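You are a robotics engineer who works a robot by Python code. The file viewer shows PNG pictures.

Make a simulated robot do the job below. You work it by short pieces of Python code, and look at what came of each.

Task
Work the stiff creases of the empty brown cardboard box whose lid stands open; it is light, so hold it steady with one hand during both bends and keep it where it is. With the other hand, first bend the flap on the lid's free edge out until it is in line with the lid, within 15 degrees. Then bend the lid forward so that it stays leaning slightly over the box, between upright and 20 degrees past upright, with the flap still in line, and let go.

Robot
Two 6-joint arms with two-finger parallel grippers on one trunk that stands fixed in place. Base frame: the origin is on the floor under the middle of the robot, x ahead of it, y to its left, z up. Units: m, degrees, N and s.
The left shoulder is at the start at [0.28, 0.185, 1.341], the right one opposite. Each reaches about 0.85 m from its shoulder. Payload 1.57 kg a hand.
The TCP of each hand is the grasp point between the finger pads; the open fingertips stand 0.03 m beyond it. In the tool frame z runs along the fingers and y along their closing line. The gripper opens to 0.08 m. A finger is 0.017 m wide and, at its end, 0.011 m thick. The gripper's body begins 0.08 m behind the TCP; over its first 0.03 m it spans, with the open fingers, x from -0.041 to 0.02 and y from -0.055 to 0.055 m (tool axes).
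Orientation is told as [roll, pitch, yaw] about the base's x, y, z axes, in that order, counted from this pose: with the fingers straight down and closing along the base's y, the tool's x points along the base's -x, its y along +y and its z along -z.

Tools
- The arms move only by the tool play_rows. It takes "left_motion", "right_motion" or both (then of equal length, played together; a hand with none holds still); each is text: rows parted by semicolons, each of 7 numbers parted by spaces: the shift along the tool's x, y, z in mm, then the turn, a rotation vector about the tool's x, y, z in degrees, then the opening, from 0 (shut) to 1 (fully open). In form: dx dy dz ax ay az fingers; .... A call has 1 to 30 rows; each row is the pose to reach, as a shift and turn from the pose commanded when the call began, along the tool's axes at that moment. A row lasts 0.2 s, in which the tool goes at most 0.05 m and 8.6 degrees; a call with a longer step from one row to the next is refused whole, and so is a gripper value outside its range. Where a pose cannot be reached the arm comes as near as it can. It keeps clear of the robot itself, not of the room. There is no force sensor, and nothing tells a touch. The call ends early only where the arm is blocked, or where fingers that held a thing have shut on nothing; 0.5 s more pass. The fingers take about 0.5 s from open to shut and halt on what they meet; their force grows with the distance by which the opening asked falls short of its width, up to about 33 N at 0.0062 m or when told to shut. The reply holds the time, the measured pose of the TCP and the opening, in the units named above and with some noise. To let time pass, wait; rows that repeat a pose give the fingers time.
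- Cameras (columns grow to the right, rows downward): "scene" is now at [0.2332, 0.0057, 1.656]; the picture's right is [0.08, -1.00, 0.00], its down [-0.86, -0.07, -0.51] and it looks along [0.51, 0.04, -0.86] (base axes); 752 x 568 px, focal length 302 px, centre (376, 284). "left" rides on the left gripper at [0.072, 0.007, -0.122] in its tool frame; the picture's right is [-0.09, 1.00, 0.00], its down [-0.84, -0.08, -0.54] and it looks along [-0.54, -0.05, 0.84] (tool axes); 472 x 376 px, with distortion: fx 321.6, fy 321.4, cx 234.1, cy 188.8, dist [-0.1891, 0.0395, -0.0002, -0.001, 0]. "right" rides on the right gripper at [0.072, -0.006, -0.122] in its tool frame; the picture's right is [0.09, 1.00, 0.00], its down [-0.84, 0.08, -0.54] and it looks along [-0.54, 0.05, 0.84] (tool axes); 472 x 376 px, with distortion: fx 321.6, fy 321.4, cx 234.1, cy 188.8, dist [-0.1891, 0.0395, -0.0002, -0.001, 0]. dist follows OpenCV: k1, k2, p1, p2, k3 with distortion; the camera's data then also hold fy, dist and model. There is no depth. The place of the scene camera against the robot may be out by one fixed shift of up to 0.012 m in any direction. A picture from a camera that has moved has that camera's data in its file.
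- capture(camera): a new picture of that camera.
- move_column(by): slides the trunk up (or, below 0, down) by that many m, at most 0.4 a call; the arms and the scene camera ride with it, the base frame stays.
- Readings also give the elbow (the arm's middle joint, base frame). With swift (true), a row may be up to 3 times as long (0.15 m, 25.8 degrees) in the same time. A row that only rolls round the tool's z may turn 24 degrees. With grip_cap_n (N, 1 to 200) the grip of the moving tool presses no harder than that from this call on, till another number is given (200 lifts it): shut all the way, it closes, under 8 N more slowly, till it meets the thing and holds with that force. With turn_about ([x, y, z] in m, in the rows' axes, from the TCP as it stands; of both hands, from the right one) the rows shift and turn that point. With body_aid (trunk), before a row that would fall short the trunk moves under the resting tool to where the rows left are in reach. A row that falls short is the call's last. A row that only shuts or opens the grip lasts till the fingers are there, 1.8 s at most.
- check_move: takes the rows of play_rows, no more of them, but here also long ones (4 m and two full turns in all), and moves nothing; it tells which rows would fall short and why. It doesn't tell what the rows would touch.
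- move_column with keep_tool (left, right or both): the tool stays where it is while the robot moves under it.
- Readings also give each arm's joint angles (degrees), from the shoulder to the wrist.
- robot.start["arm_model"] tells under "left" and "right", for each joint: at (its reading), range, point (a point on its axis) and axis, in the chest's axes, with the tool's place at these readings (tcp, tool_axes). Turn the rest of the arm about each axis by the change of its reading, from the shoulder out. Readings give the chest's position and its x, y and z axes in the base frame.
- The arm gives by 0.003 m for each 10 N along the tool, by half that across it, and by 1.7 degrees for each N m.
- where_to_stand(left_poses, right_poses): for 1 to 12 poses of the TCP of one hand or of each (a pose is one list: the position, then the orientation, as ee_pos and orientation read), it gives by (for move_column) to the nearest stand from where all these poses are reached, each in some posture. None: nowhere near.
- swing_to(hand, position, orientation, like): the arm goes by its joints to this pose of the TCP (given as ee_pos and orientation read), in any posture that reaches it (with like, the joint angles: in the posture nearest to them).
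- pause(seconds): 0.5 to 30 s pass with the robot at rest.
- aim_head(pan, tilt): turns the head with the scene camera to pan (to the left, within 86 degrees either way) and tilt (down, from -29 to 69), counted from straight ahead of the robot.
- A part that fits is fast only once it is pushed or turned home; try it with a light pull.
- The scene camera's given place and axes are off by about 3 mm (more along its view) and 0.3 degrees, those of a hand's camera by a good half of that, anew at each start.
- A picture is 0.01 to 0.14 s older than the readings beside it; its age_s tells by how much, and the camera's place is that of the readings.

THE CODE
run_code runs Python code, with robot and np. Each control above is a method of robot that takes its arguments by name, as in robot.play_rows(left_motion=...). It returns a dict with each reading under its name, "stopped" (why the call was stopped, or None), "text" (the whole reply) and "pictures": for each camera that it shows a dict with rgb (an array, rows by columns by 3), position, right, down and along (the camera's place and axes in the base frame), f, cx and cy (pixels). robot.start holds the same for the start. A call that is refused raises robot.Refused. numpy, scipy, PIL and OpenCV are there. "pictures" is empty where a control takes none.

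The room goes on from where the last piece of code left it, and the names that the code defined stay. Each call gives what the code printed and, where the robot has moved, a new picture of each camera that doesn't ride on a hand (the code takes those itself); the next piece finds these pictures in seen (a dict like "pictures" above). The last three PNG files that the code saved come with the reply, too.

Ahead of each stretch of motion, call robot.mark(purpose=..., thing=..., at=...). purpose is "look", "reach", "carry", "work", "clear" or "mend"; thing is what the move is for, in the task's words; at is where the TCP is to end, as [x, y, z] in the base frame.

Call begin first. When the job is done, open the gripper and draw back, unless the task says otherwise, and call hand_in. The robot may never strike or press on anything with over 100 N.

Request:
begin()

```text
The code runs in /workdir/runs/start0.
time_s: 0.0
left_ee_pos: [0.5858, 0.1783, 1.4476]
left_orientation: [0.0, 0.0, 0.0]
left_grip_width: 0.0799
left_joint angles: [-1.2, -4.1, 0.0, 100.8, 0.0, 83.3, 1.2]
left_elbow: [0.2919, 0.1848, 1.6736]
right_ee_pos: [0.489, -0.329, 1.3623]
right_orientation: [0.1, 0.0, 0.0]
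right_grip_width: 0.0799
right_joint angles: [34.4, -11.1, 0.0, 124.3, 0.0, 66.7, -34.4]
right_elbow: [0.255, -0.1704, 1.6706]
trunk travel left (down, up): [-0.936, 0.054]
chest position: [0.2801, 0.0005, 1.3413]
chest axes: [[1.0, -0.0004, -0.0001], [0.0004, 1.0, 0.0], [0.0001, 0.0, 1.0]]
head pan, tilt: [4.5, 59.5]
at 0 s; pictures: scene
```

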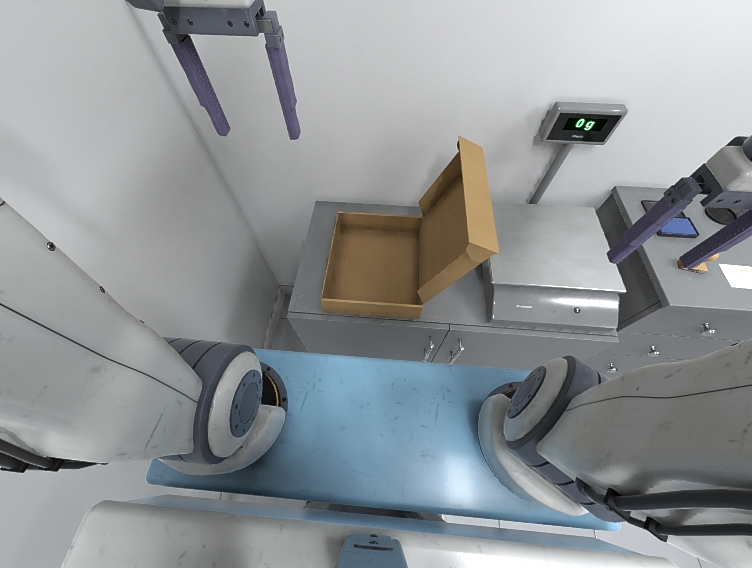

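```python
from PIL import Image
import cv2
print(robot.start.keys())
print(robot.start['text'])
print(robot.start['arm_model'])
P0={}
for c in ['scene','left','right']:
    r=robot.capture(camera=c)
    p=r['pictures'][c]; P0[c]=p
    print(c,{k:v for k,v in p.items() if k!='rgb'})
im=Image.fromarray(P0['scene']['rgb']).crop((290,120,530,340)).resize((1200,1100),Image.LANCZOS); im.save('s.png')
Image.fromarray(P0['left']['rgb']).resize((944,752),Image.LANCZOS).save('l.png')
Image.fromarray(P0['right']['rgb']).resize((944,752),Image.LANCZOS).save('r.png')
```

```text
dict_keys(['stopped', 'text', 'time_s', 'left_ee_pos', 'left_orientation', 'left_grip_width', 'left_joint angles', 'left_elbow', 'right_ee_pos', 'right_orientation', 'right_grip_width', 'right_joint angles', 'right_elbow', 'trunk travel left (down, up)', 'chest position', 'chest axes', 'head pan, tilt', 'pictures', 'arm_model'])
time_s: 0.0
left_ee_pos: [0.5858, 0.1783, 1.4476]
left_orientation: [0.0, 0.0, 0.0]
left_grip_width: 0.0799
left_joint angles: [-1.2, -4.1, 0.0, 100.8, 0.0, 83.3, 1.2]
left_elbow: [0.2919, 0.1848, 1.6736]
right_ee_pos: [0.489, -0.329, 1.3623]
right_orientation: [0.1, 0.0, 0.0]
right_grip_width: 0.0799
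right_joint angles: [34.4, -11.1, 0.0, 124.3, 0.0, 66.7, -34.4]
right_elbow: [0.255, -0.1704, 1.6706]
trunk travel left (down, up): [-0.936, 0.054]
chest position: [0.2801, 0.0005, 1.3413]
chest axes: [[1.0, -0.0004, -0.0001], [0.0004, 1.0, 0.0], [0.0001, 0.0, 1.0]]
head pan, tilt: [4.5, 59.5]
{'left': {'at': [-1.19, -4.1, 0.0, 100.76, 0.01, 83.33, 1.18], 'range': [[-112.0, 112.0], [-18.0, 155.0], [0.0, 0.0], [2.0, 147.0], [-164.0, 164.0], [-115.0, 115.0], [-172.0, 172.0]], 'point': [[-0.0001, 0.185, -0.0999], [-0.0001, 0.185, 0.0001], [-0.0071, 0.1852, 0.0984], [0.0118, 0.1848, 0.3304], [0.1085, 0.1828, 0.3548], [0.3053, 0.1787, 0.3318], [0.3053, 0.1787, 0.2618]], 'axis': [[-0.0001, 0.0, 1.0], [0.0207, 0.9998, 0.0], [0.0, 0.0, 0.0], [0.0207, 0.9998, 0.0], [-0.993, 0.0206, 0.116], [0.0207, 0.9998, -0.0001], [-0.0001, 0.0001, 1.0]], 'slides': [False, False, False, False, False, False, False], 'tcp': [0.3053, 0.1787, 0.1068], 'tool_axes': [[-1.0, 0.0001, -0.0001], [0.0001, 1.0, -0.0001], [0.0001, -0.0001, -1.0]]}, 'right': {'at': [34.42, -11.05, 0.0, 124.32, -0.01, 66.74, -34.39], 'range': [[-112.0, 112.0], [-18.0, 155.0], [0.0, 0.0], [2.0, 147.0], [-164.0, 164.0], [-115.0, 115.0], [-172.0, 172.0]], 'point': [[-0.0001, -0.185, -0.0999], [-0.0001, -0.185, 0.0001], [-0.0157, -0.1743, 0.0969], [-0.0233, -0.1691, 0.3294], [0.0589, -0.2254, 0.3252], [0.2091, -0.3283, 0.247], [0.2091, -0.3283, 0.177]], 'axis': [[0.0001, 0.0, -1.0], [0.5652, 0.8249, 0.0], [0.0, 0.0, 0.0], [0.5652, 0.8249, 0.0], [0.7579, -0.5193, -0.3949], [0.5652, 0.8249, -0.0001], [0.0, -0.0001, -1.0]], 'slides': [False, False, False, False, False, False, False], 'tcp': [0.2091, -0.3283, 0.022], 'tool_axes': [[-1.0, 0.0004, 0.0], [0.0004, 1.0, -0.0001], [0.0, -0.0001, -1.0]]}}
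scene {'position': array([0.2332, 0.0057, 1.656 ]), 'right': array([ 0.0784, -0.9969,  0.    ]), 'down': array([-0.859 , -0.0676, -0.5075]), 'along': array([ 0.5059,  0.0398, -0.8616]), 'f': 301.5, 'cx': 376.0, 'cy': 284.0, 'age_s': 0.02}
left {'position': array([0.5138, 0.1848, 1.5698]), 'right': array([9.450e-02, 9.955e-01, 5.000e-04]), 'down': array([ 0.8366, -0.0797,  0.5419]), 'along': array([ 0.5396, -0.0508, -0.8404]), 'f': 321.6, 'cx': 234.1, 'cy': 188.8, 'fy': 321.4, 'dist': array([-0.1891,  0.0395, -0.0002, -0.001 ,  0.    ]), 'model': 'radial', 'age_s': 0.038}
right {'position': array([ 0.4167, -0.3356,  1.4847]), 'right': array([-9.160e-02,  9.958e-01, -7.000e-04]), 'down': array([0.8367, 0.0773, 0.5421]), 'along': array([ 0.5398,  0.0491, -0.8403]), 'f': 321.6, 'cx': 234.1, 'cy': 188.8, 'fy': 321.4, 'dist': array([-0.1891,  0.0395, -0.0002, -0.001 ,  0.    ]), 'model': 'radial', 'age_s': 0.029}
at 0 s; pictures: s.png, l.png, r.png
```

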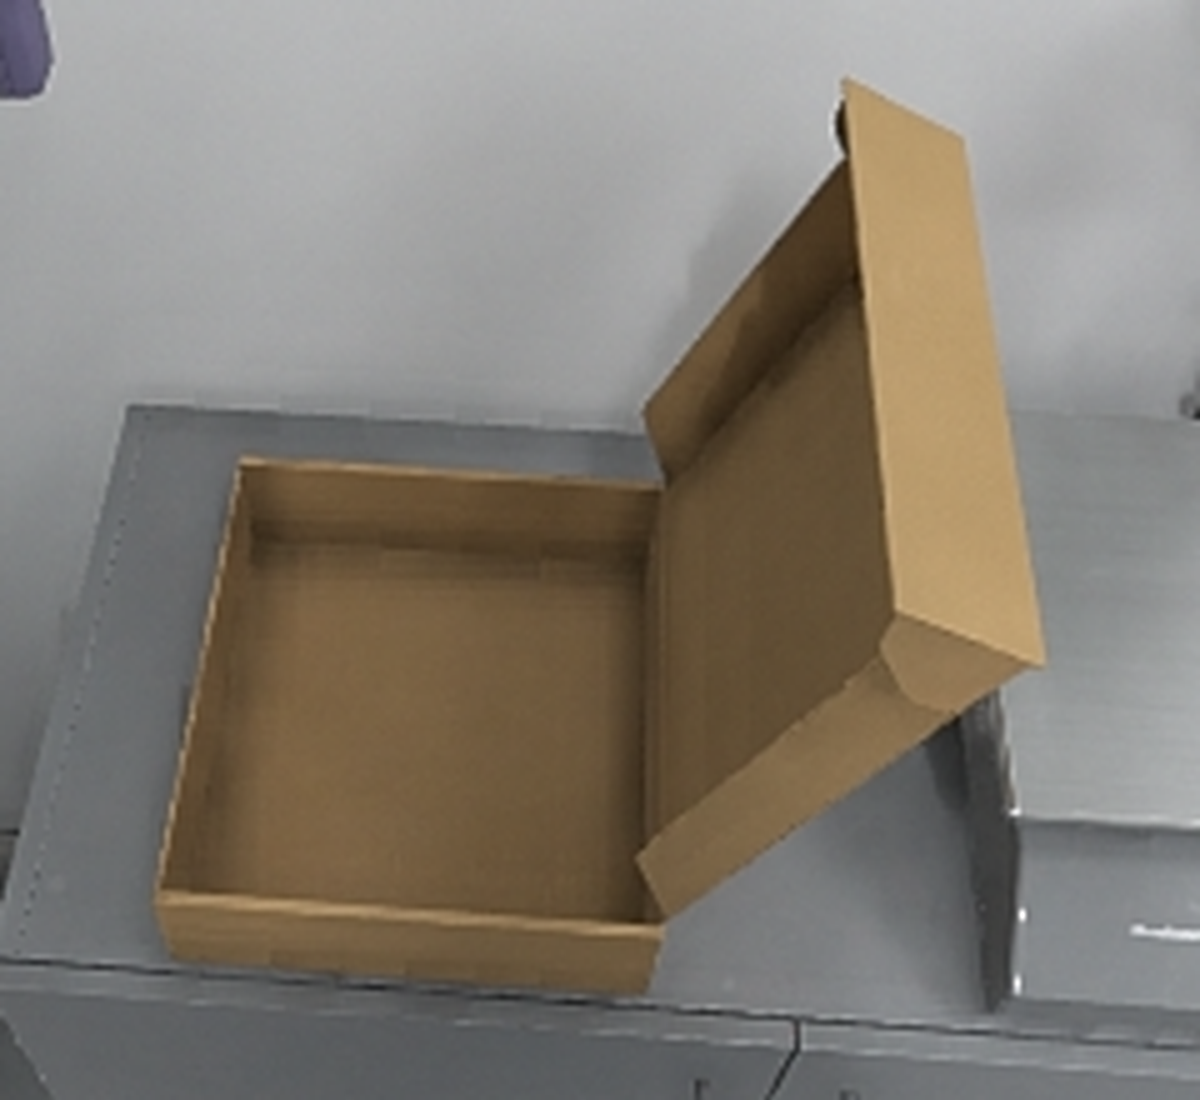

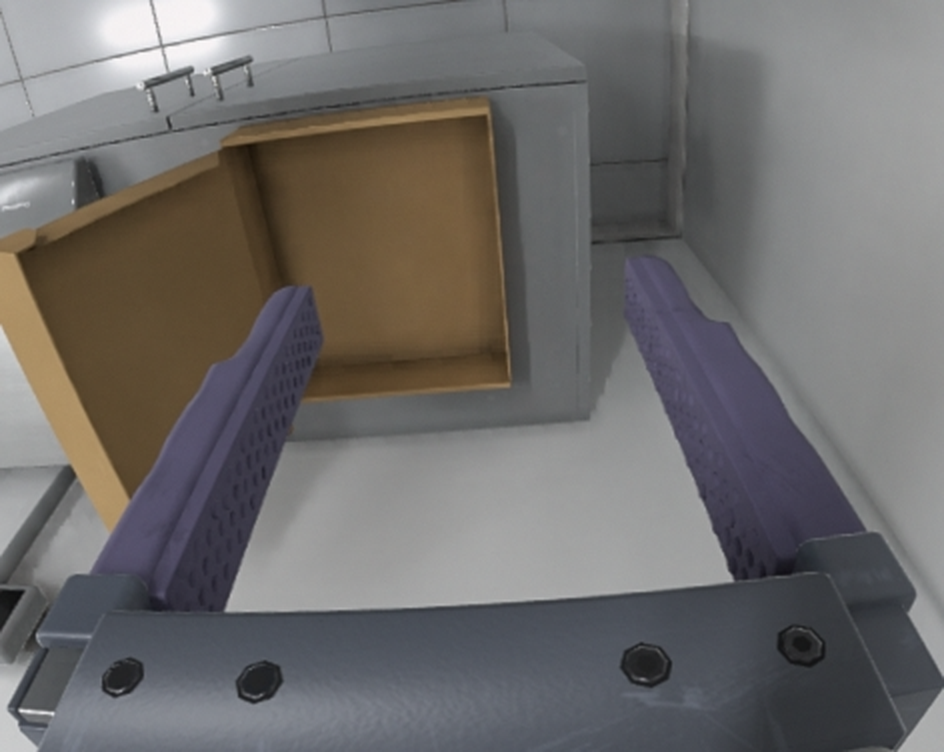

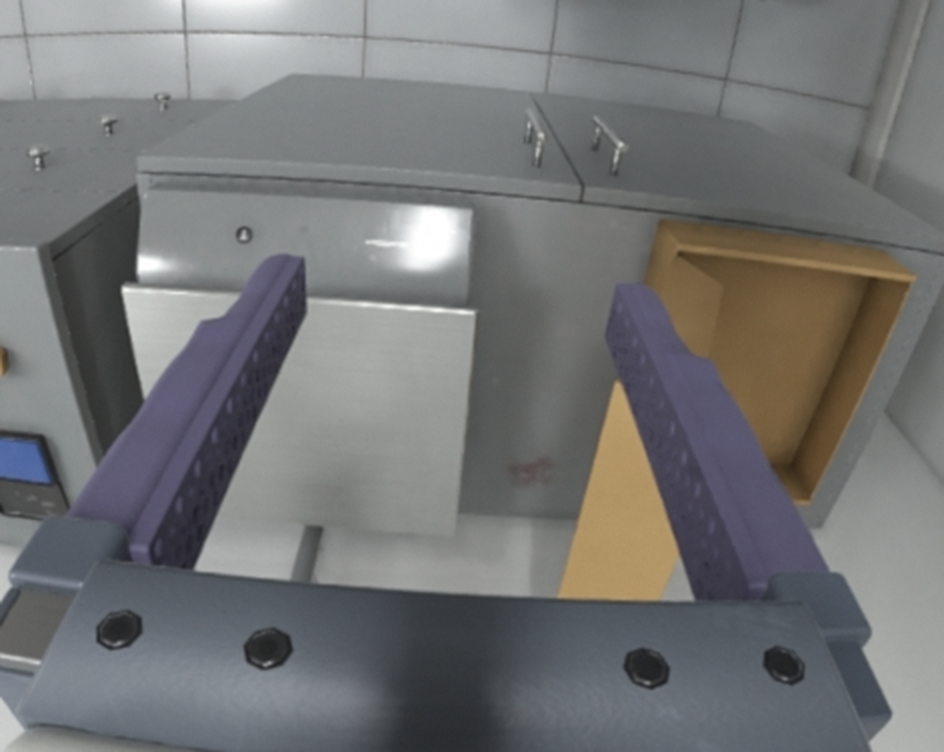

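```python
from scipy.spatial.transform import Rotation as R
from scipy.optimize import least_squares
def Kd(p):
    K=np.array([[p['f'],0,p['cx']],[0,p.get('fy',p['f']),p['cy']],[0,0,1.]])
    return K,np.array(p.get('dist',np.zeros(5)),float)
def ray(p,uv):
    K,d=Kd(p)
    n=cv2.undistortPointsIter(np.array([[uv]],float),K,d,None,None,(3,100,1e-9))[0,0]
    v=n[0]*np.array(p['right'])+n[1]*np.array(p['down'])+np.array(p['along'])
    return np.array(p['position']),v/np.linalg.norm(v)
def proj(p,X):
    X=np.atleast_2d(X)-np.array(p['position'])
    c=np.stack([X@p['right'],X@p['down'],X@p['along']],1)
    K,d=Kd(p)
    return cv2.projectPoints(c,np.zeros(3),np.zeros(3),K,d)[0][:,0]
def tri(obs):
    A=np.zeros((3,3));b=np.zeros(3)
    for p,uv in obs:
        o,v=ray(p,uv);M=np.eye(3)-np.outer(v,v);A+=M;b+=M@o
    X=np.linalg.solve(A,b)
    return X,[np.round(proj(p,X)[0]-uv,1) for p,uv in obs]
def onz(p,uv,z):
    o,v=ray(p,uv);return o+v*(z-o[2])/v[2]
def zoom(p,box,s,name):
    im=Image.fromarray(p['rgb']).crop(box); im=im.resize((im.width*s,im.height*s),Image.BICUBIC); im.save(name); return im
S=lambda x,y:(290+x/5-.5,120+y/5-.5)
H=lambda x,y:(x/2-.5,y/2-.5)
s,l,r=P0['scene'],P0['left'],P0['right']
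print('NL',tri([(s,S(158,897)),(l,H(490,108)),(r,H(914,277))]))
print('FL',tri([(s,S(243,459)),(l,H(510,385)),(r,H(810,502))]))
print('NR',tri([(s,S(662,930)),(l,H(222,142))]))
print('NLb',tri([(s,S(172,955)),(l,H(488,98)),(r,H(886,251))]))
print('NRb',tri([(s,S(645,993)),(l,H(240,128)),(r,H(661,222))]))
print('cab far left',tri([(s,S(128,405)),(l,H(590,418)),(r,H(820,527))]))
zoom(l,(0,30,280,290),4,'l.png');zoom(r,(260,90,472,310),5,'r.png')
```

```text
NL (array([0.6302761 , 0.19724845, 0.86748948]), [array([0.6, 0.8]), array([0.5, 0.2]), array([0.4, 0.8])])
FL (array([0.97576588, 0.19592897, 0.87171539]), [array([0.5, 0.8]), array([ 0.5, -0.4]), array([0.1, 1.2])])
NR (array([ 0.62980004, -0.09555335,  0.87564205]), [array([-0.1,  0.1]), array([-0.1,  0.1])])
NLb (array([0.62712281, 0.19815766, 0.79905969]), [array([0.8, 0.1]), array([ 0.9, -1.1]), array([-0.1,  1. ])])
NRb (array([ 0.62862708, -0.09840891,  0.79552977]), [array([ 0.9, -0.6]), array([ 0.9, -0.6]), array([ 0.2, -0.4])])
cab far left (array([1.10826297, 0.31594927, 0.78449795]), [array([0.7, 0.9]), array([0.6, 0.4]), array([0.4, 0.6])])
at 0 s; pictures: l.png, r.png
```

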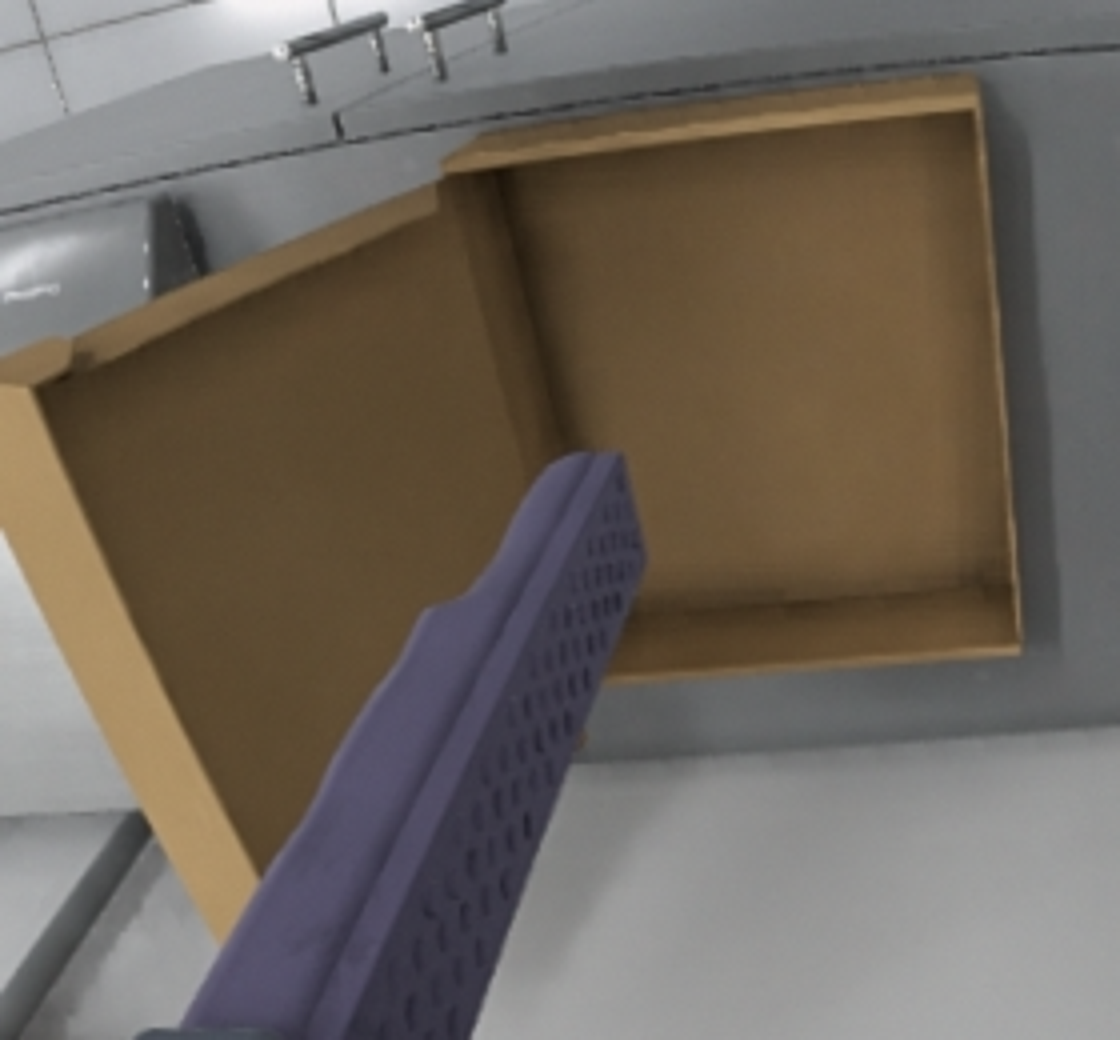

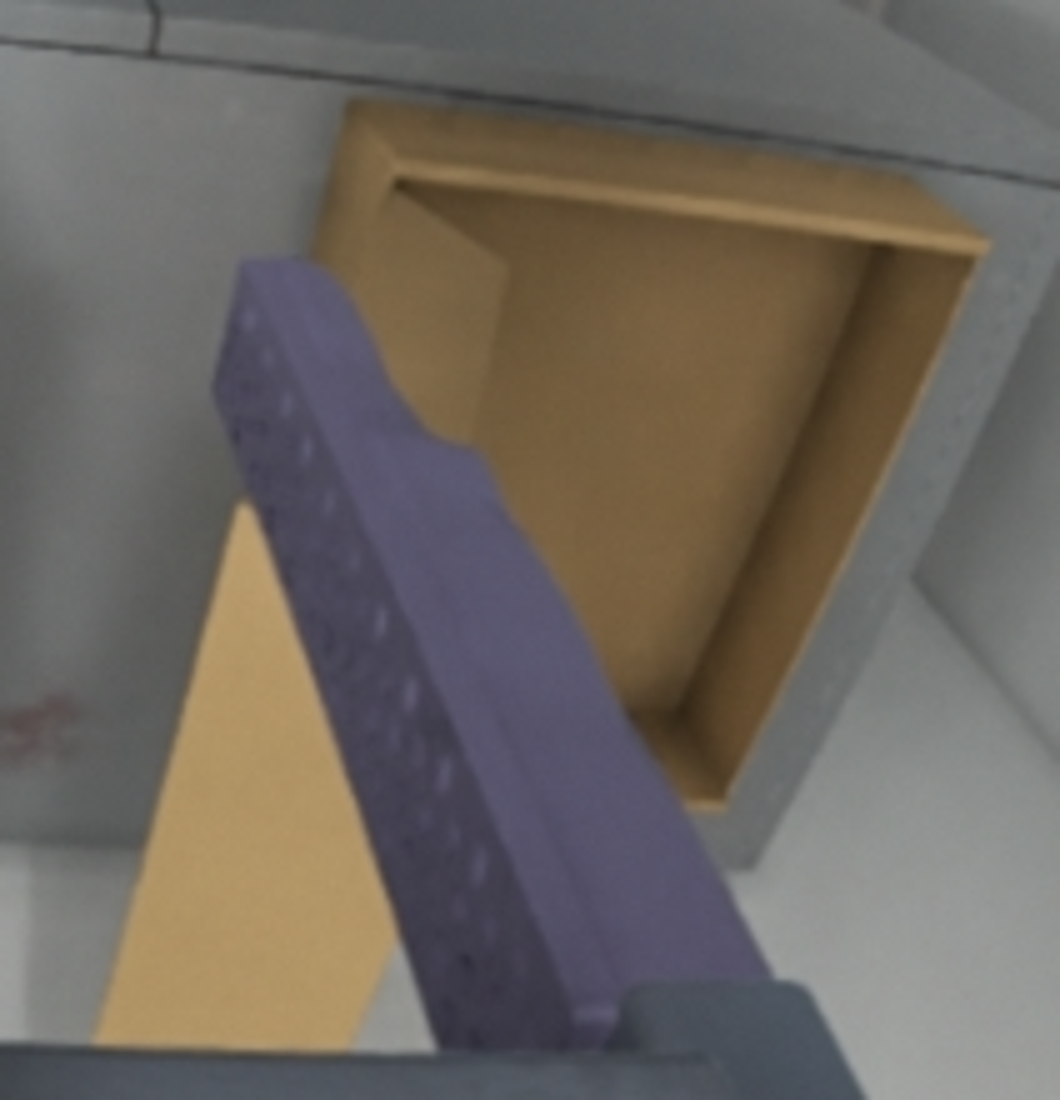

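```python
L4=lambda x,y:(x/4-.5,30+y/4-.5)
R5=lambda x,y:(260+x/5-.5,90+y/5-.5)
print('crease near',tri([(s,S(1045,664)),(r,R5(243,496))]))
print('free near',tri([(s,S(897,609)),(l,L4(35,388))]))
print('side flap corner',tri([(s,S(637,858)),(l,L4(438,208)),(r,R5(507,263))]))
def onx(p,uv,x):
    o,v=ray(p,uv);return o+v*(x-o[0])/v[0]
for n,uv in [('crease near',S(1045,664)),('free near',S(897,609))]:
    print(n,[onx(s,uv,x).round(4) for x in (0.628,0.633,0.638)])
for n,uv in [('crease far',S(963,141)),('free far',S(846,77)),('hinge far',S(665,485))]:
    print(n,[onx(s,uv,x).round(4) for x in (0.966,0.971,0.976)])
# lines along x
def yz_line(p,uv):
    o,v=ray(p,uv);return o[1:],v[1:]/np.linalg.norm(v[1:])
def yz(obs):
    A=np.zeros((2,2));b=np.zeros(2)
    for p,uv in obs:
        o,v=yz_line(p,uv);M=np.eye(2)-np.outer(v,v);A+=M;b+=M@o
    return np.linalg.solve(A,b)
print('crease',yz([(s,S(1045,664)),(s,S(963,141)),(r,R5(243,496)),(r,R5(95,1040))]))
print('free',yz([(s,S(897,609)),(s,S(846,77)),(l,L4(35,388)),(l,L4(262,875)),(r,R5(355,1045)),(r,R5(395,945))]))
for n,p,uv in [('s',s,S(1045,664)),('s',s,S(963,141)),('r',r,R5(243,496)),('r',r,R5(95,1040)),('l',l,L4(0,530)),('l',l,L4(218,940))]:
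    print(n,yz_line(p,uv))
zoom(s,(430,200,520,290),12,'s.png')
```

```text
crease near (array([ 0.62896427, -0.22111703,  1.14379448]), [array([0.1, 0.9]), array([0.2, 1.4])])
free near (array([ 0.6310182 , -0.15170126,  1.17407951]), [array([ 0., -0.]), array([ 0.1, -0. ])])
side flap corner (array([ 0.63802282, -0.07475697,  0.94440087]), [array([ 0.5, -0.1]), array([ 0.6, -0.6]), array([0.1, 0.4])])
crease near [array([ 0.628 , -0.2194,  1.1479]), array([ 0.633 , -0.2223,  1.1415]), array([ 0.638 , -0.2251,  1.1351])]
free near [array([ 0.628 , -0.1505,  1.1776]), array([ 0.633 , -0.1524,  1.1715]), array([ 0.638 , -0.1544,  1.1655])]
crease far [array([ 0.966 , -0.2172,  1.1535]), array([ 0.971 , -0.2188,  1.15  ]), array([ 0.976 , -0.2203,  1.1466])]
free far [array([ 0.966 , -0.1484,  1.1861]), array([ 0.971 , -0.1494,  1.1829]), array([ 0.976 , -0.1505,  1.1797])]
hinge far [array([ 0.966 , -0.0962,  0.8843]), array([ 0.971 , -0.0969,  0.8791]), array([ 0.976 , -0.0976,  0.8738])]
crease [-0.22167484  1.14316827]
free [-0.15097883  1.17540065]
s (array([0.0057, 1.656 ]), array([-0.4051148 , -0.91426583]))
s (array([0.0057, 1.656 ]), array([-0.40552297, -0.91408485]))
r (array([-0.3356,  1.4847]), array([ 0.31674105, -0.94851205]))
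r (array([-0.3356,  1.4847]), array([ 0.31612021, -0.94871914]))
l (array([0.1848, 1.5698]), array([-0.69301722, -0.72092103]))
l (array([0.1848, 1.5698]), array([-0.69087397, -0.72297521]))
at 0 s; pictures: s.png
```

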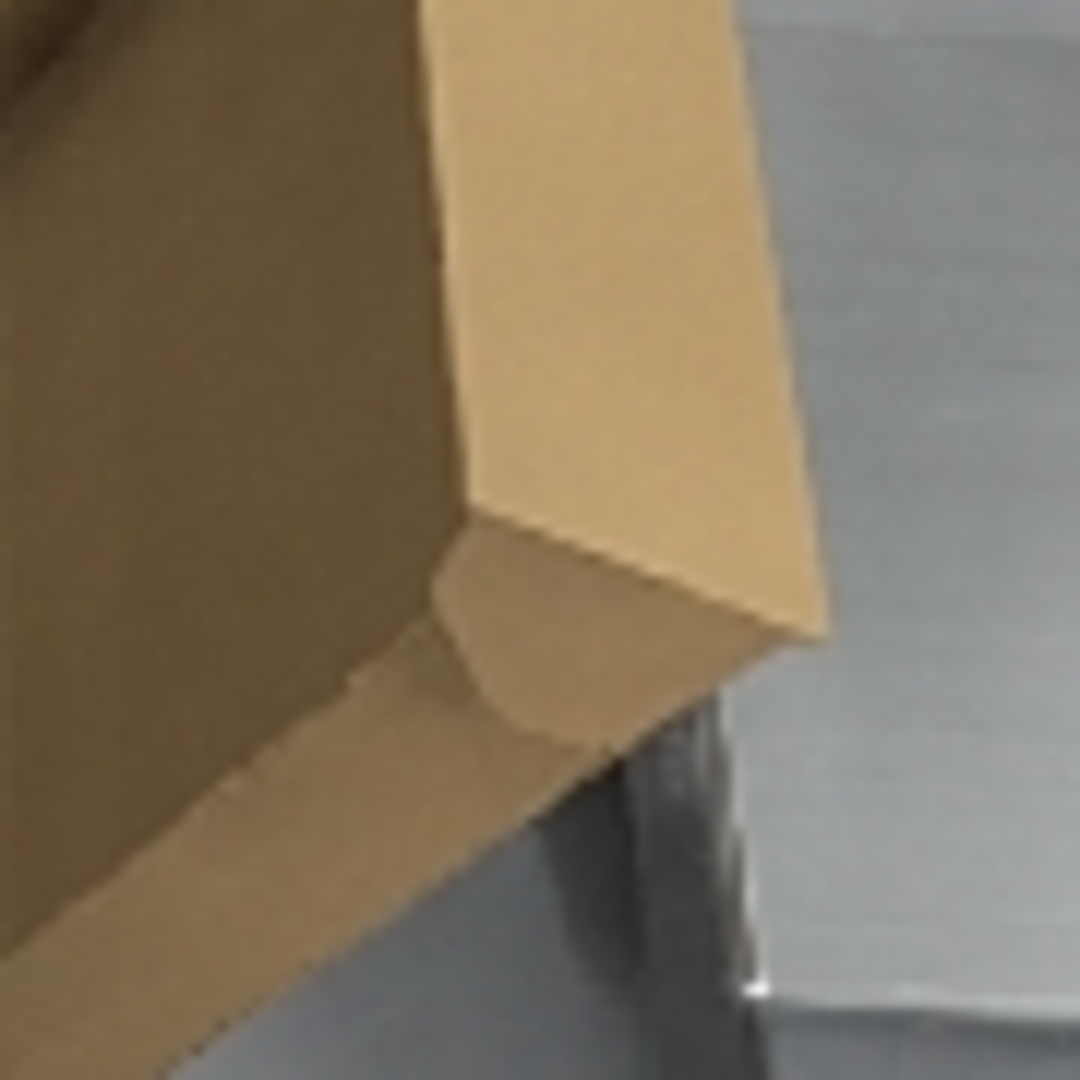

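```python
R0=np.diag([-1.,1,-1])
def ori(rpy): return R.from_euler('xyz',rpy,degrees=True).as_matrix()@R0
cmd={'left':(np.array([0.5855,0.1787,1.4478]),ori([0,0,0])),'right':(np.array([0.4892,-0.3285,1.3627]),ori([0,0,0]))}
def rows(hand,poses):
    p0,Rm=cmd[hand];out=[]
    for p,rpy,g in poses:
        d=Rm.T@(np.array(p)-p0)*1000
        rv=R.from_matrix(Rm.T@ori(rpy)).as_rotvec(degrees=True)
        out.append(' '.join('%.2f'%v for v in [*d,*rv])+' %.3f'%g)
    return '; '.join(out)
def play(left=None,right=None,**kw):
    a={}
    if left: a['left_motion']=rows('left',left)
    if right: a['right_motion']=rows('right',right)
    res=robot.play_rows(**a,**kw)
    for h,ps in (('left',left),('right',right)):
        if ps:
            if res['stopped'] is None: cmd[h]=(np.array(ps[-1][0],float),ori(ps[-1][1]))
            else: cmd[h]=(np.array(res[h+'_ee_pos']),ori(res[h+'_orientation']))
            print(h,'aim',np.round(ps[-1][0],4),np.round(ps[-1][1],1))
    print('stopped',res['stopped']);print(res['text'])
    return res
def check(left=None,right=None):
    a={}
    if left: a['left_motion']=rows('left',left)
    if right: a['right_motion']=rows('right',right)
    print(robot.check_move(**a)['text'])
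def bez(P,t):
    P=[np.array(p,float) for p in P]
    while len(P)>1: P=[a*(1-t)+b*t for a,b in zip(P[:-1],P[1:])]
    return P[0]
def ease(n,k=0.6):
    t=np.arange(1,n+1)/n
    return (1-k)*t+k*(3*t**2-2*t**3)
AM=robot.start['arm_model'];CH=np.array(robot.start['chest position'])
def fk(h,q):
    m=AM[h];pts=np.array(m['point']);ax=np.array(m['axis']);T=np.eye(4);out=[]
    for i in range(7):
        out.append(T[:3,:3]@pts[i]+T[:3,3]+CH)
        Ri=R.from_rotvec(ax[i]*np.radians(q[i]-m['at'][i])).as_matrix()
        Ti=np.eye(4);Ti[:3,:3]=Ri;Ti[:3,3]=pts[i]-Ri@pts[i];T=T@Ti
    return np.array(out),T[:3,:3]@m['tcp']+T[:3,3]+CH,T[:3,:3]@np.array(m['tool_axes']).T
def ik(h,p,rpy,q0):
    def f(q):
        _,t,Rm=fk(h,q);return np.r_[(t-p)*100,R.from_matrix(Rm.T@ori(rpy)).as_rotvec()*20,(q-q0)*1e-4]
    return least_squares(f,np.array(q0,float)).x
def chain(h,q):
    o,t,_=fk(h,q);P=[o[1],o[3],o[4],o[5],t]
    return np.concatenate([np.linspace(a,b,15) for a,b in zip(P[:-1],P[1:])])
def steps(h,ps):
    P=np.array([cmd[h][0]]+[p[0] for p in ps]);Rs=[cmd[h][1]]+[ori(p[1]) for p in ps]
    return np.linalg.norm(np.diff(P,axis=0),axis=1).max(),max(np.degrees(R.from_matrix(a.T@b).magnitude()) for a,b in zip(Rs[:-1],Rs[1:]))
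Hh=np.array([-0.097,0.873]);C=np.array([-0.2215,1.1435]);F=np.array([-0.151,1.1755])
u=(F-C)/np.linalg.norm(F-C)
XR=0.79;XL=0.71
pre=np.r_[XR,F+0.06*u]
n=15
Lp=[(bez([cmd['left'][0],[0.66,0.215,1.25],[XL,0.196,1.08],[XL,0.196,0.935]],t),[0,0,0],1-0.5*t) for t in ease(n)]
Rp=[(bez([cmd['right'][0],[0.62,-0.22,1.37],[XR,-0.06,1.32],pre],t),[-65.6*t,0,0],1-0.5*t) for t in ease(n)]
print(steps('left',Lp),steps('right',Rp))
ql=np.array(AM['left']['at']);qr=np.array(AM['right']['at'])
for a,b in zip(Lp,Rp):
    ql=ik('left',a[0],a[1],ql);qr=ik('right',b[0],b[1],qr)
    d=np.linalg.norm(chain('left',ql)[:,None]-chain('right',qr)[None],axis=2).min()
    print(ql.round(),qr.round(),b[0].round(3),round(d,3))
print(fk('left',ql)[0].round(3),fk('right',qr)[0].round(3))
check(Lp,Rp)
q=qr
for ph in range(-65,70,10):
    a=np.radians(ph);p=np.r_[XR,C+0.055*np.array([-np.sin(a),np.cos(a)])]
    q=ik('right',p,[ph,0,0],q);print(ph,q.round(),np.linalg.norm(fk('right',q)[1]-p).round(4),fk('right',q)[0][5].round(3))
```

```text
(np.float64(0.04675104466677794), np.float64(0.0)) (np.float64(0.044322562754982385), np.float64(5.679502222222222))
[ -1.  -3.   0. 103.   0.  79.   1.] [ 29. -11.   0. 124.  -2.  66. -28.] [ 0.503 -0.317  1.363] 0.359
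[  0.  -0.   0. 106.   0.  74.  -0.] [ 21. -10.  -0. 123.  -6.  65. -19.] [ 0.522 -0.301  1.363] 0.366
[  1.   3.   0. 109.   0.  68.  -1.] [ 12.  -7.  -0. 122. -10.  64.  -8.] [ 0.547 -0.28   1.362] 0.37
[  2.   7.   0. 112.   0.  61.  -2.] [  3.  -3.  -0. 119. -15.  65.   3.] [ 0.576 -0.255  1.36 ] 0.37
[  2.  13.   0. 114.   0.  53.  -2.] [ -5.   3.  -0. 114. -21.  66.  14.] [ 0.607 -0.228  1.354] 0.352
[  2.  19.  -0. 114.   0.  46.  -2.] [-12.  11.  -0. 108. -26.  69.  23.] [ 0.64  -0.199  1.347] 0.309
[  2.  26.  -0. 114.   0.  40.  -2.] [-18.  19.  -0. 100. -30.  73.  30.] [ 0.673 -0.171  1.336] 0.268
[  2.  33.  -0. 113.   0.  34.  -2.] [-22.  28.  -0.  91. -34.  78.  34.] [ 0.704 -0.146  1.322] 0.232
[  2.  40.  -0. 111.   0.  29.  -2.] [-25.  37.  -0.  82. -37.  83.  37.] [ 0.73  -0.124  1.305] 0.203
[  2.  47.  -0. 108.   0.  25.  -2.] [-27.  45.  -0.  74. -40.  88.  38.] [ 0.752 -0.108  1.287] 0.181
[  2.  53.  -0. 106.   0.  22.  -2.] [-28.  52.  -0.  66. -44.  92.  39.] [ 0.769 -0.097  1.267] 0.164
[  2.  58.  -0. 103.   0.  19.  -2.] [-29.  59.  -0.  59. -47.  95.  40.] [ 0.78  -0.092  1.247] 0.152
[  1.  62.  -0. 100.   0.  18.  -1.] [-30.  64.  -0.  55. -50.  98.  40.] [ 0.787 -0.091  1.229] 0.144
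[ 1. 66. -0. 98.  0. 16. -1.] [-30.  68.  -0.  52. -52.  99.  41.] [ 0.789 -0.093  1.212] 0.139
[ 1. 68. -0. 96.  0. 16. -1.] [-30.  71.  -0.  51. -53. 100.  42.] [ 0.79  -0.096  1.2  ] 0.137
[[0.28  0.186 1.241]
 [0.28  0.186 1.341]
 [0.371 0.188 1.378]
 [0.598 0.193 1.431]
 [0.657 0.195 1.351]
 [0.71  0.196 1.16 ]
 [0.71  0.196 1.09 ]] [[ 0.28  -0.184  1.241]
 [ 0.28  -0.184  1.341]
 [ 0.361 -0.138  1.374]
 [ 0.559 -0.024  1.417]
 [ 0.644  0.025  1.398]
 [ 0.79   0.109  1.293]
 [ 0.79   0.045  1.264]]
every row is in reach
-65 [-23.  67.  -0.  66. -57.  88.  48.] 0.0 [0.79  0.032 1.262]
-55 [-21.  61.  -0.  71. -51.  80.  45.] 0.0 [0.79  0.008 1.304]
-45 [-18.  55.  -0.  75. -45.  73.  40.] 0.0 [ 0.79  -0.024  1.342]
-35 [-14.  50.  -0.  78. -38.  66.  34.] 0.0 [ 0.79  -0.061  1.373]
-25 [ -9.  46.  -0.  81. -29.  61.  25.] 0.0 [ 0.79  -0.103  1.397]
-15 [ -4.  44.  -0.  82. -18.  57.  14.] 0.0 [ 0.79  -0.149  1.414]
-5 [ 1. 43. -0. 82. -6. 56.  2.] 0.0 [ 0.79  -0.197  1.422]
5 [  7.  44.  -0.  80.   6.  57. -10.] 0.0 [ 0.79  -0.246  1.422]
15 [ 12.  46.  -0.  78.  17.  61. -21.] 0.0 [ 0.79  -0.294  1.414]
25 [ 17.  49.  -0.  75.  26.  66. -30.] 0.0 [ 0.79  -0.34   1.397]
35 [ 21.  54.  -0.  70.  34.  73. -36.] 0.0 [ 0.79  -0.382  1.373]
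45 [ 25.  60.  -0.  65.  41.  81. -41.] 0.0 [ 0.79  -0.42   1.341]
55 [ 28.  66.  -0.  58.  47.  89. -43.] 0.0 [ 0.79  -0.451  1.304]
65 [ 30.  74.  -0.  50.  53.  98. -43.] 0.0 [ 0.79  -0.475  1.262]
at 0 s; pictures: scene
```

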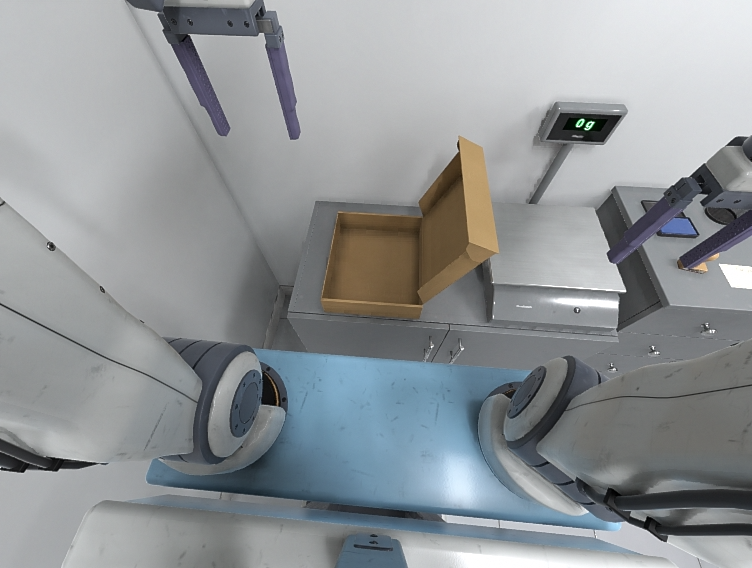

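```python
for XL_,pit in [(0.71,0),(0.69,0),(0.69,-10),(0.70,-20),(0.74,0)]:
  for XR_ in (0.77,0.80):
    o=[]
    for zl,off,ro in [(0.925,0.048,-57),(0.86,-0.015,-65.6)]:
        q1=ik('left',np.array([XL_,0.196,zl]),[0,pit,0],ql);q2=ik('right',np.r_[XR_,F+off*u],[ro,0,0],qr)
        o.append(round(np.linalg.norm(chain('left',q1)[:,None]-chain('right',q2)[None],axis=2).min(),3))
    print(XL_,pit,XR_,o,q1.round())
# surroundings
print('scale plate',tri([(s,(493,283)),(r,H(474,312))]),tri([(s,(625,292)),(r,H(124,287))]))
print('display', [onx(s,(540,135),x).round(3) for x in (1.0,1.05,1.1)],[onx(s,(627,105),x).round(3) for x in (1.0,1.05,1.1)])
```

```text
0.71 0 0.77 [np.float64(0.152), np.float64(0.184)] [ 1. 80. -0. 87.  0. 13. -1.]
0.71 0 0.8 [np.float64(0.166), np.float64(0.197)] [ 1. 80. -0. 87.  0. 13. -1.]
0.69 0 0.77 [np.float64(0.156), np.float64(0.188)] [ 1. 79. -0. 92. -0.  9. -1.]
0.69 0 0.8 [np.float64(0.17), np.float64(0.201)] [ 1. 79. -0. 92. -0.  9. -1.]
0.69 -10 0.77 [np.float64(0.164), np.float64(0.194)] [  2.  79.  -0. 100.  -2.  -9.   0.]
0.69 -10 0.8 [np.float64(0.177), np.float64(0.207)] [  2.  79.  -0. 100.  -2.  -9.   0.]
0.7 -20 0.77 [np.float64(0.17), np.float64(0.2)] [  2.  80.  -0. 104.  -1. -24.  -0.]
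0.7 -20 0.8 [np.float64(0.183), np.float64(0.213)] [  2.  80.  -0. 104.  -1. -24.  -0.]
0.74 0 0.77 [np.float64(0.143), np.float64(0.177)] [ 1. 83. -0. 78.  0. 19. -1.]
0.74 0 0.8 [np.float64(0.16), np.float64(0.193)] [ 1. 83. -0. 78.  0. 19. -1.]
scale plate (array([ 0.71582626, -0.30368855,  0.88874894]), [array([-0.1, -0.4]), array([-0.1, -0.7])]) (array([ 0.70943258, -0.67289181,  0.89954646]), [array([-0.4, -0.8]), array([-0.4, -1.1])])
display [array([ 1.   , -0.364,  1.175]), array([ 1.05 , -0.388,  1.143]), array([ 1.1  , -0.412,  1.112])] [array([ 1.   , -0.526,  1.259]), array([ 1.05 , -0.561,  1.233]), array([ 1.1  , -0.596,  1.207])]
at 0 s; pictures: none, as the robot has not moved
```

```python
XR=0.80;XL=0.70
pre=np.r_[XR,F+0.052*u+np.array([-0.002,0.005])]
n=15
Lp=[(bez([cmd['left'][0],[0.655,0.21,1.25],[XL,0.196,1.08],[XL,0.196,0.925]],t),[0,0,0],1-0.5*t) for t in ease(n)]
Rp=[(bez([cmd['right'][0],[0.62,-0.23,1.36],[XR,-0.07,1.31],pre],t),[-59*t,0,0],1-0.5*t) for t in ease(n)]
print(steps('left',Lp),steps('right',Rp))
# fingertip clearance over the flap
for p,rpy,g in Rp[-7:]:
    Rm=ori(rpy);print([((p+Rm@[0,sg*(0.04*g+0.011),0.03])[1:]-F).round(3) for sg in(-1,1)])
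robot.mark(purpose='reach',thing='cardboard box (left hand, its front wall) and the flap on the lid (right hand)',at=[XL,0.196,0.925])
res=play(Lp,Rp)
def snap(cams=('left','right'),sc=2):
    out={}
    for c in cams:
        p=robot.capture(camera=c)['pictures'][c];out[c]=p
        if c!='scene': Image.fromarray(p['rgb']).resize((472*sc,376*sc),Image.BICUBIC).save(c[0]+'.png')
    return out
P1=snap(('left','right','scene'))
```

```text
(np.float64(0.046902392432405716), np.float64(0.0)) (np.float64(0.04475089392697403), np.float64(5.108088888888898))
[array([-0.031,  0.123]), array([0.03 , 0.076])]
[array([-0.014,  0.108]), array([0.041, 0.059])]
[array([-0.002,  0.092]), array([0.047, 0.041])]
[array([0.005, 0.076]), array([0.048, 0.024])]
[array([0.007, 0.061]), array([0.045, 0.008])]
[array([0.006, 0.048]), array([ 0.04 , -0.006])]
[array([0.004, 0.038]), array([ 0.036, -0.016])]
left aim [0.7   0.196 0.925] [0 0 0]
right aim [ 0.8    -0.1056  1.202 ] [-59.   0.   0.]
stopped None
time_s: 3.6
left_ee_pos: [0.7013, 0.1968, 0.9256]
left_orientation: [0.0, -0.1, 0.0]
left_grip_width: 0.04
left_joint angles: [1.5, 68.9, 0.0, 97.9, -0.2, 13.1, -1.4]
left_elbow: [0.5998, 0.1937, 1.4265]
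right_ee_pos: [0.8007, -0.1044, 1.1999]
right_orientation: [-59.0, 0.0, -0.2]
right_grip_width: 0.042
right_joint angles: [-27.7, 67.9, 0.0, 52.1, -49.5, 95.2, 39.7]
right_elbow: [0.5624, -0.0368, 1.433]
left joints allow a turn about the tool's z of: [170.0, -170.0]
right joints allow a turn about the tool's z of: [130.0, -210.0]
trunk travel left (down, up): [-0.936, 0.054]
chest position: [0.2802, 0.0007, 1.3413]
chest axes: [[1.0, 0.0, -0.0001], [0.0, 1.0, -0.0001], [0.0001, 0.0001, 1.0]]
head pan, tilt: [4.5, 59.5]
at 4 s; pictures: scene, l.png, r.png
```

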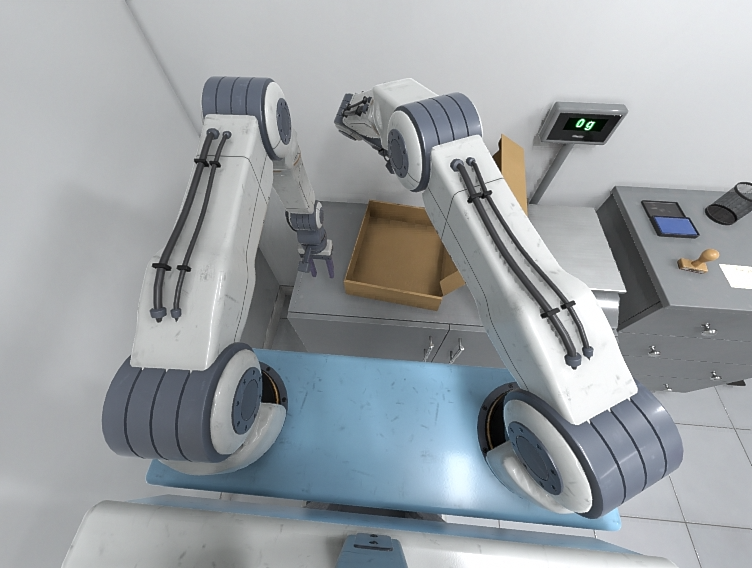

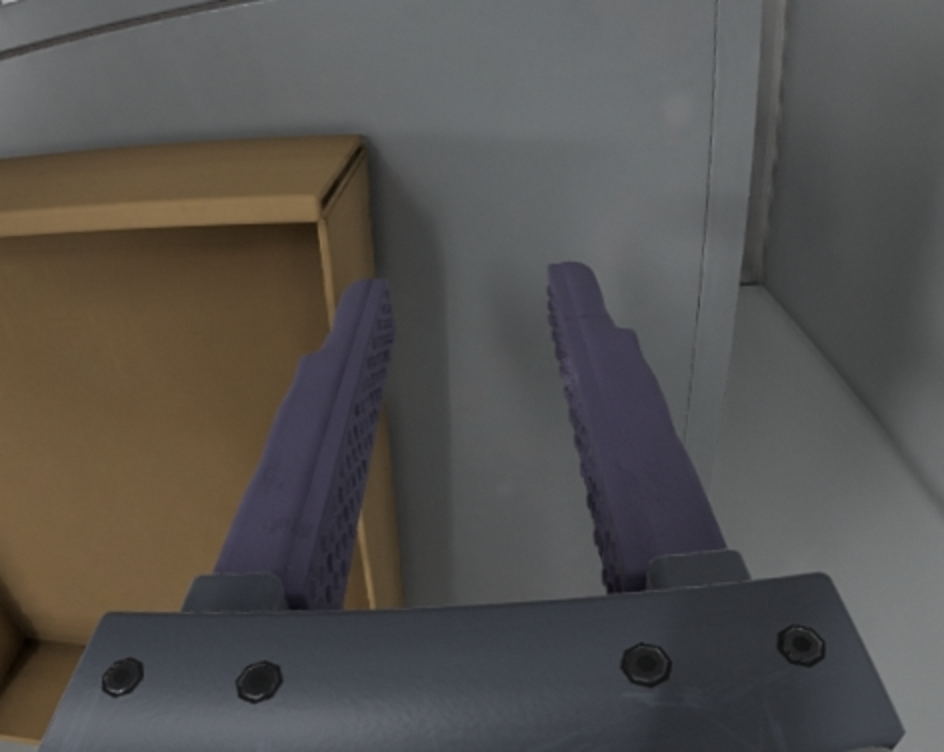

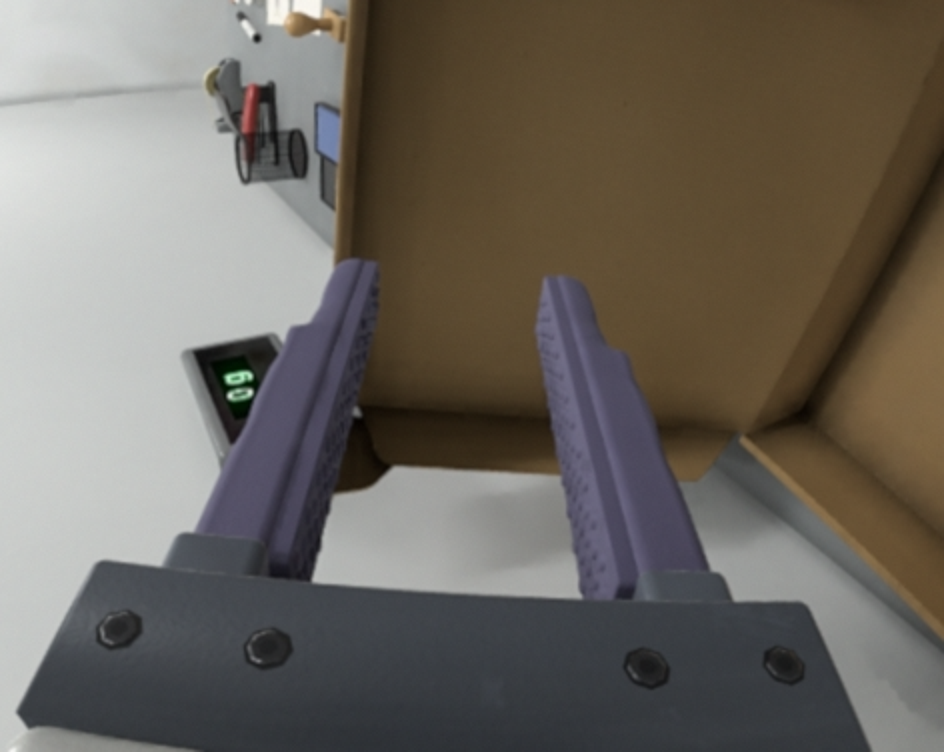

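```python
s1,l1,r1=P1['scene'],P1['left'],P1['right']
zoom(s1,(290,120,530,340),5,'s.png')
for p in (s1,l1,r1):print({k:v for k,v in p.items() if k!='rgb'})
zoom(l1,(100,40,240,180),7,'l.png')
zoom(r1,(140,0,472,330),3,'r.png')
```

```text
{'position': array([0.2332, 0.0058, 1.656 ]), 'right': array([ 0.0788, -0.9969,  0.    ]), 'down': array([-0.859 , -0.0679, -0.5075]), 'along': array([ 0.5059,  0.04  , -0.8616]), 'f': 301.5, 'cx': 376.0, 'cy': 284.0, 'age_s': 0.043}
{'position': array([0.6285, 0.2022, 1.0473]), 'right': array([9.380e-02, 9.956e-01, 7.000e-04]), 'down': array([ 0.836 , -0.0792,  0.5429]), 'along': array([ 0.5407, -0.0504, -0.8397]), 'f': 321.6, 'cx': 234.1, 'cy': 188.8, 'fy': 321.4, 'dist': array([-0.1891,  0.0395, -0.0002, -0.001 ,  0.    ]), 'model': 'radial', 'age_s': 0.028}
{'position': array([ 0.7286, -0.0031,  1.2712]), 'right': array([-0.0915,  0.5126, -0.8538]), 'down': array([0.8381, 0.5027, 0.212 ]), 'along': array([ 0.5377, -0.6962, -0.4756]), 'f': 321.6, 'cx': 234.1, 'cy': 188.8, 'fy': 321.4, 'dist': array([-0.1891,  0.0395, -0.0002, -0.001 ,  0.    ]), 'model': 'radial', 'age_s': 0.019}
at 4 s; pictures: s.png, l.png, r.png
```

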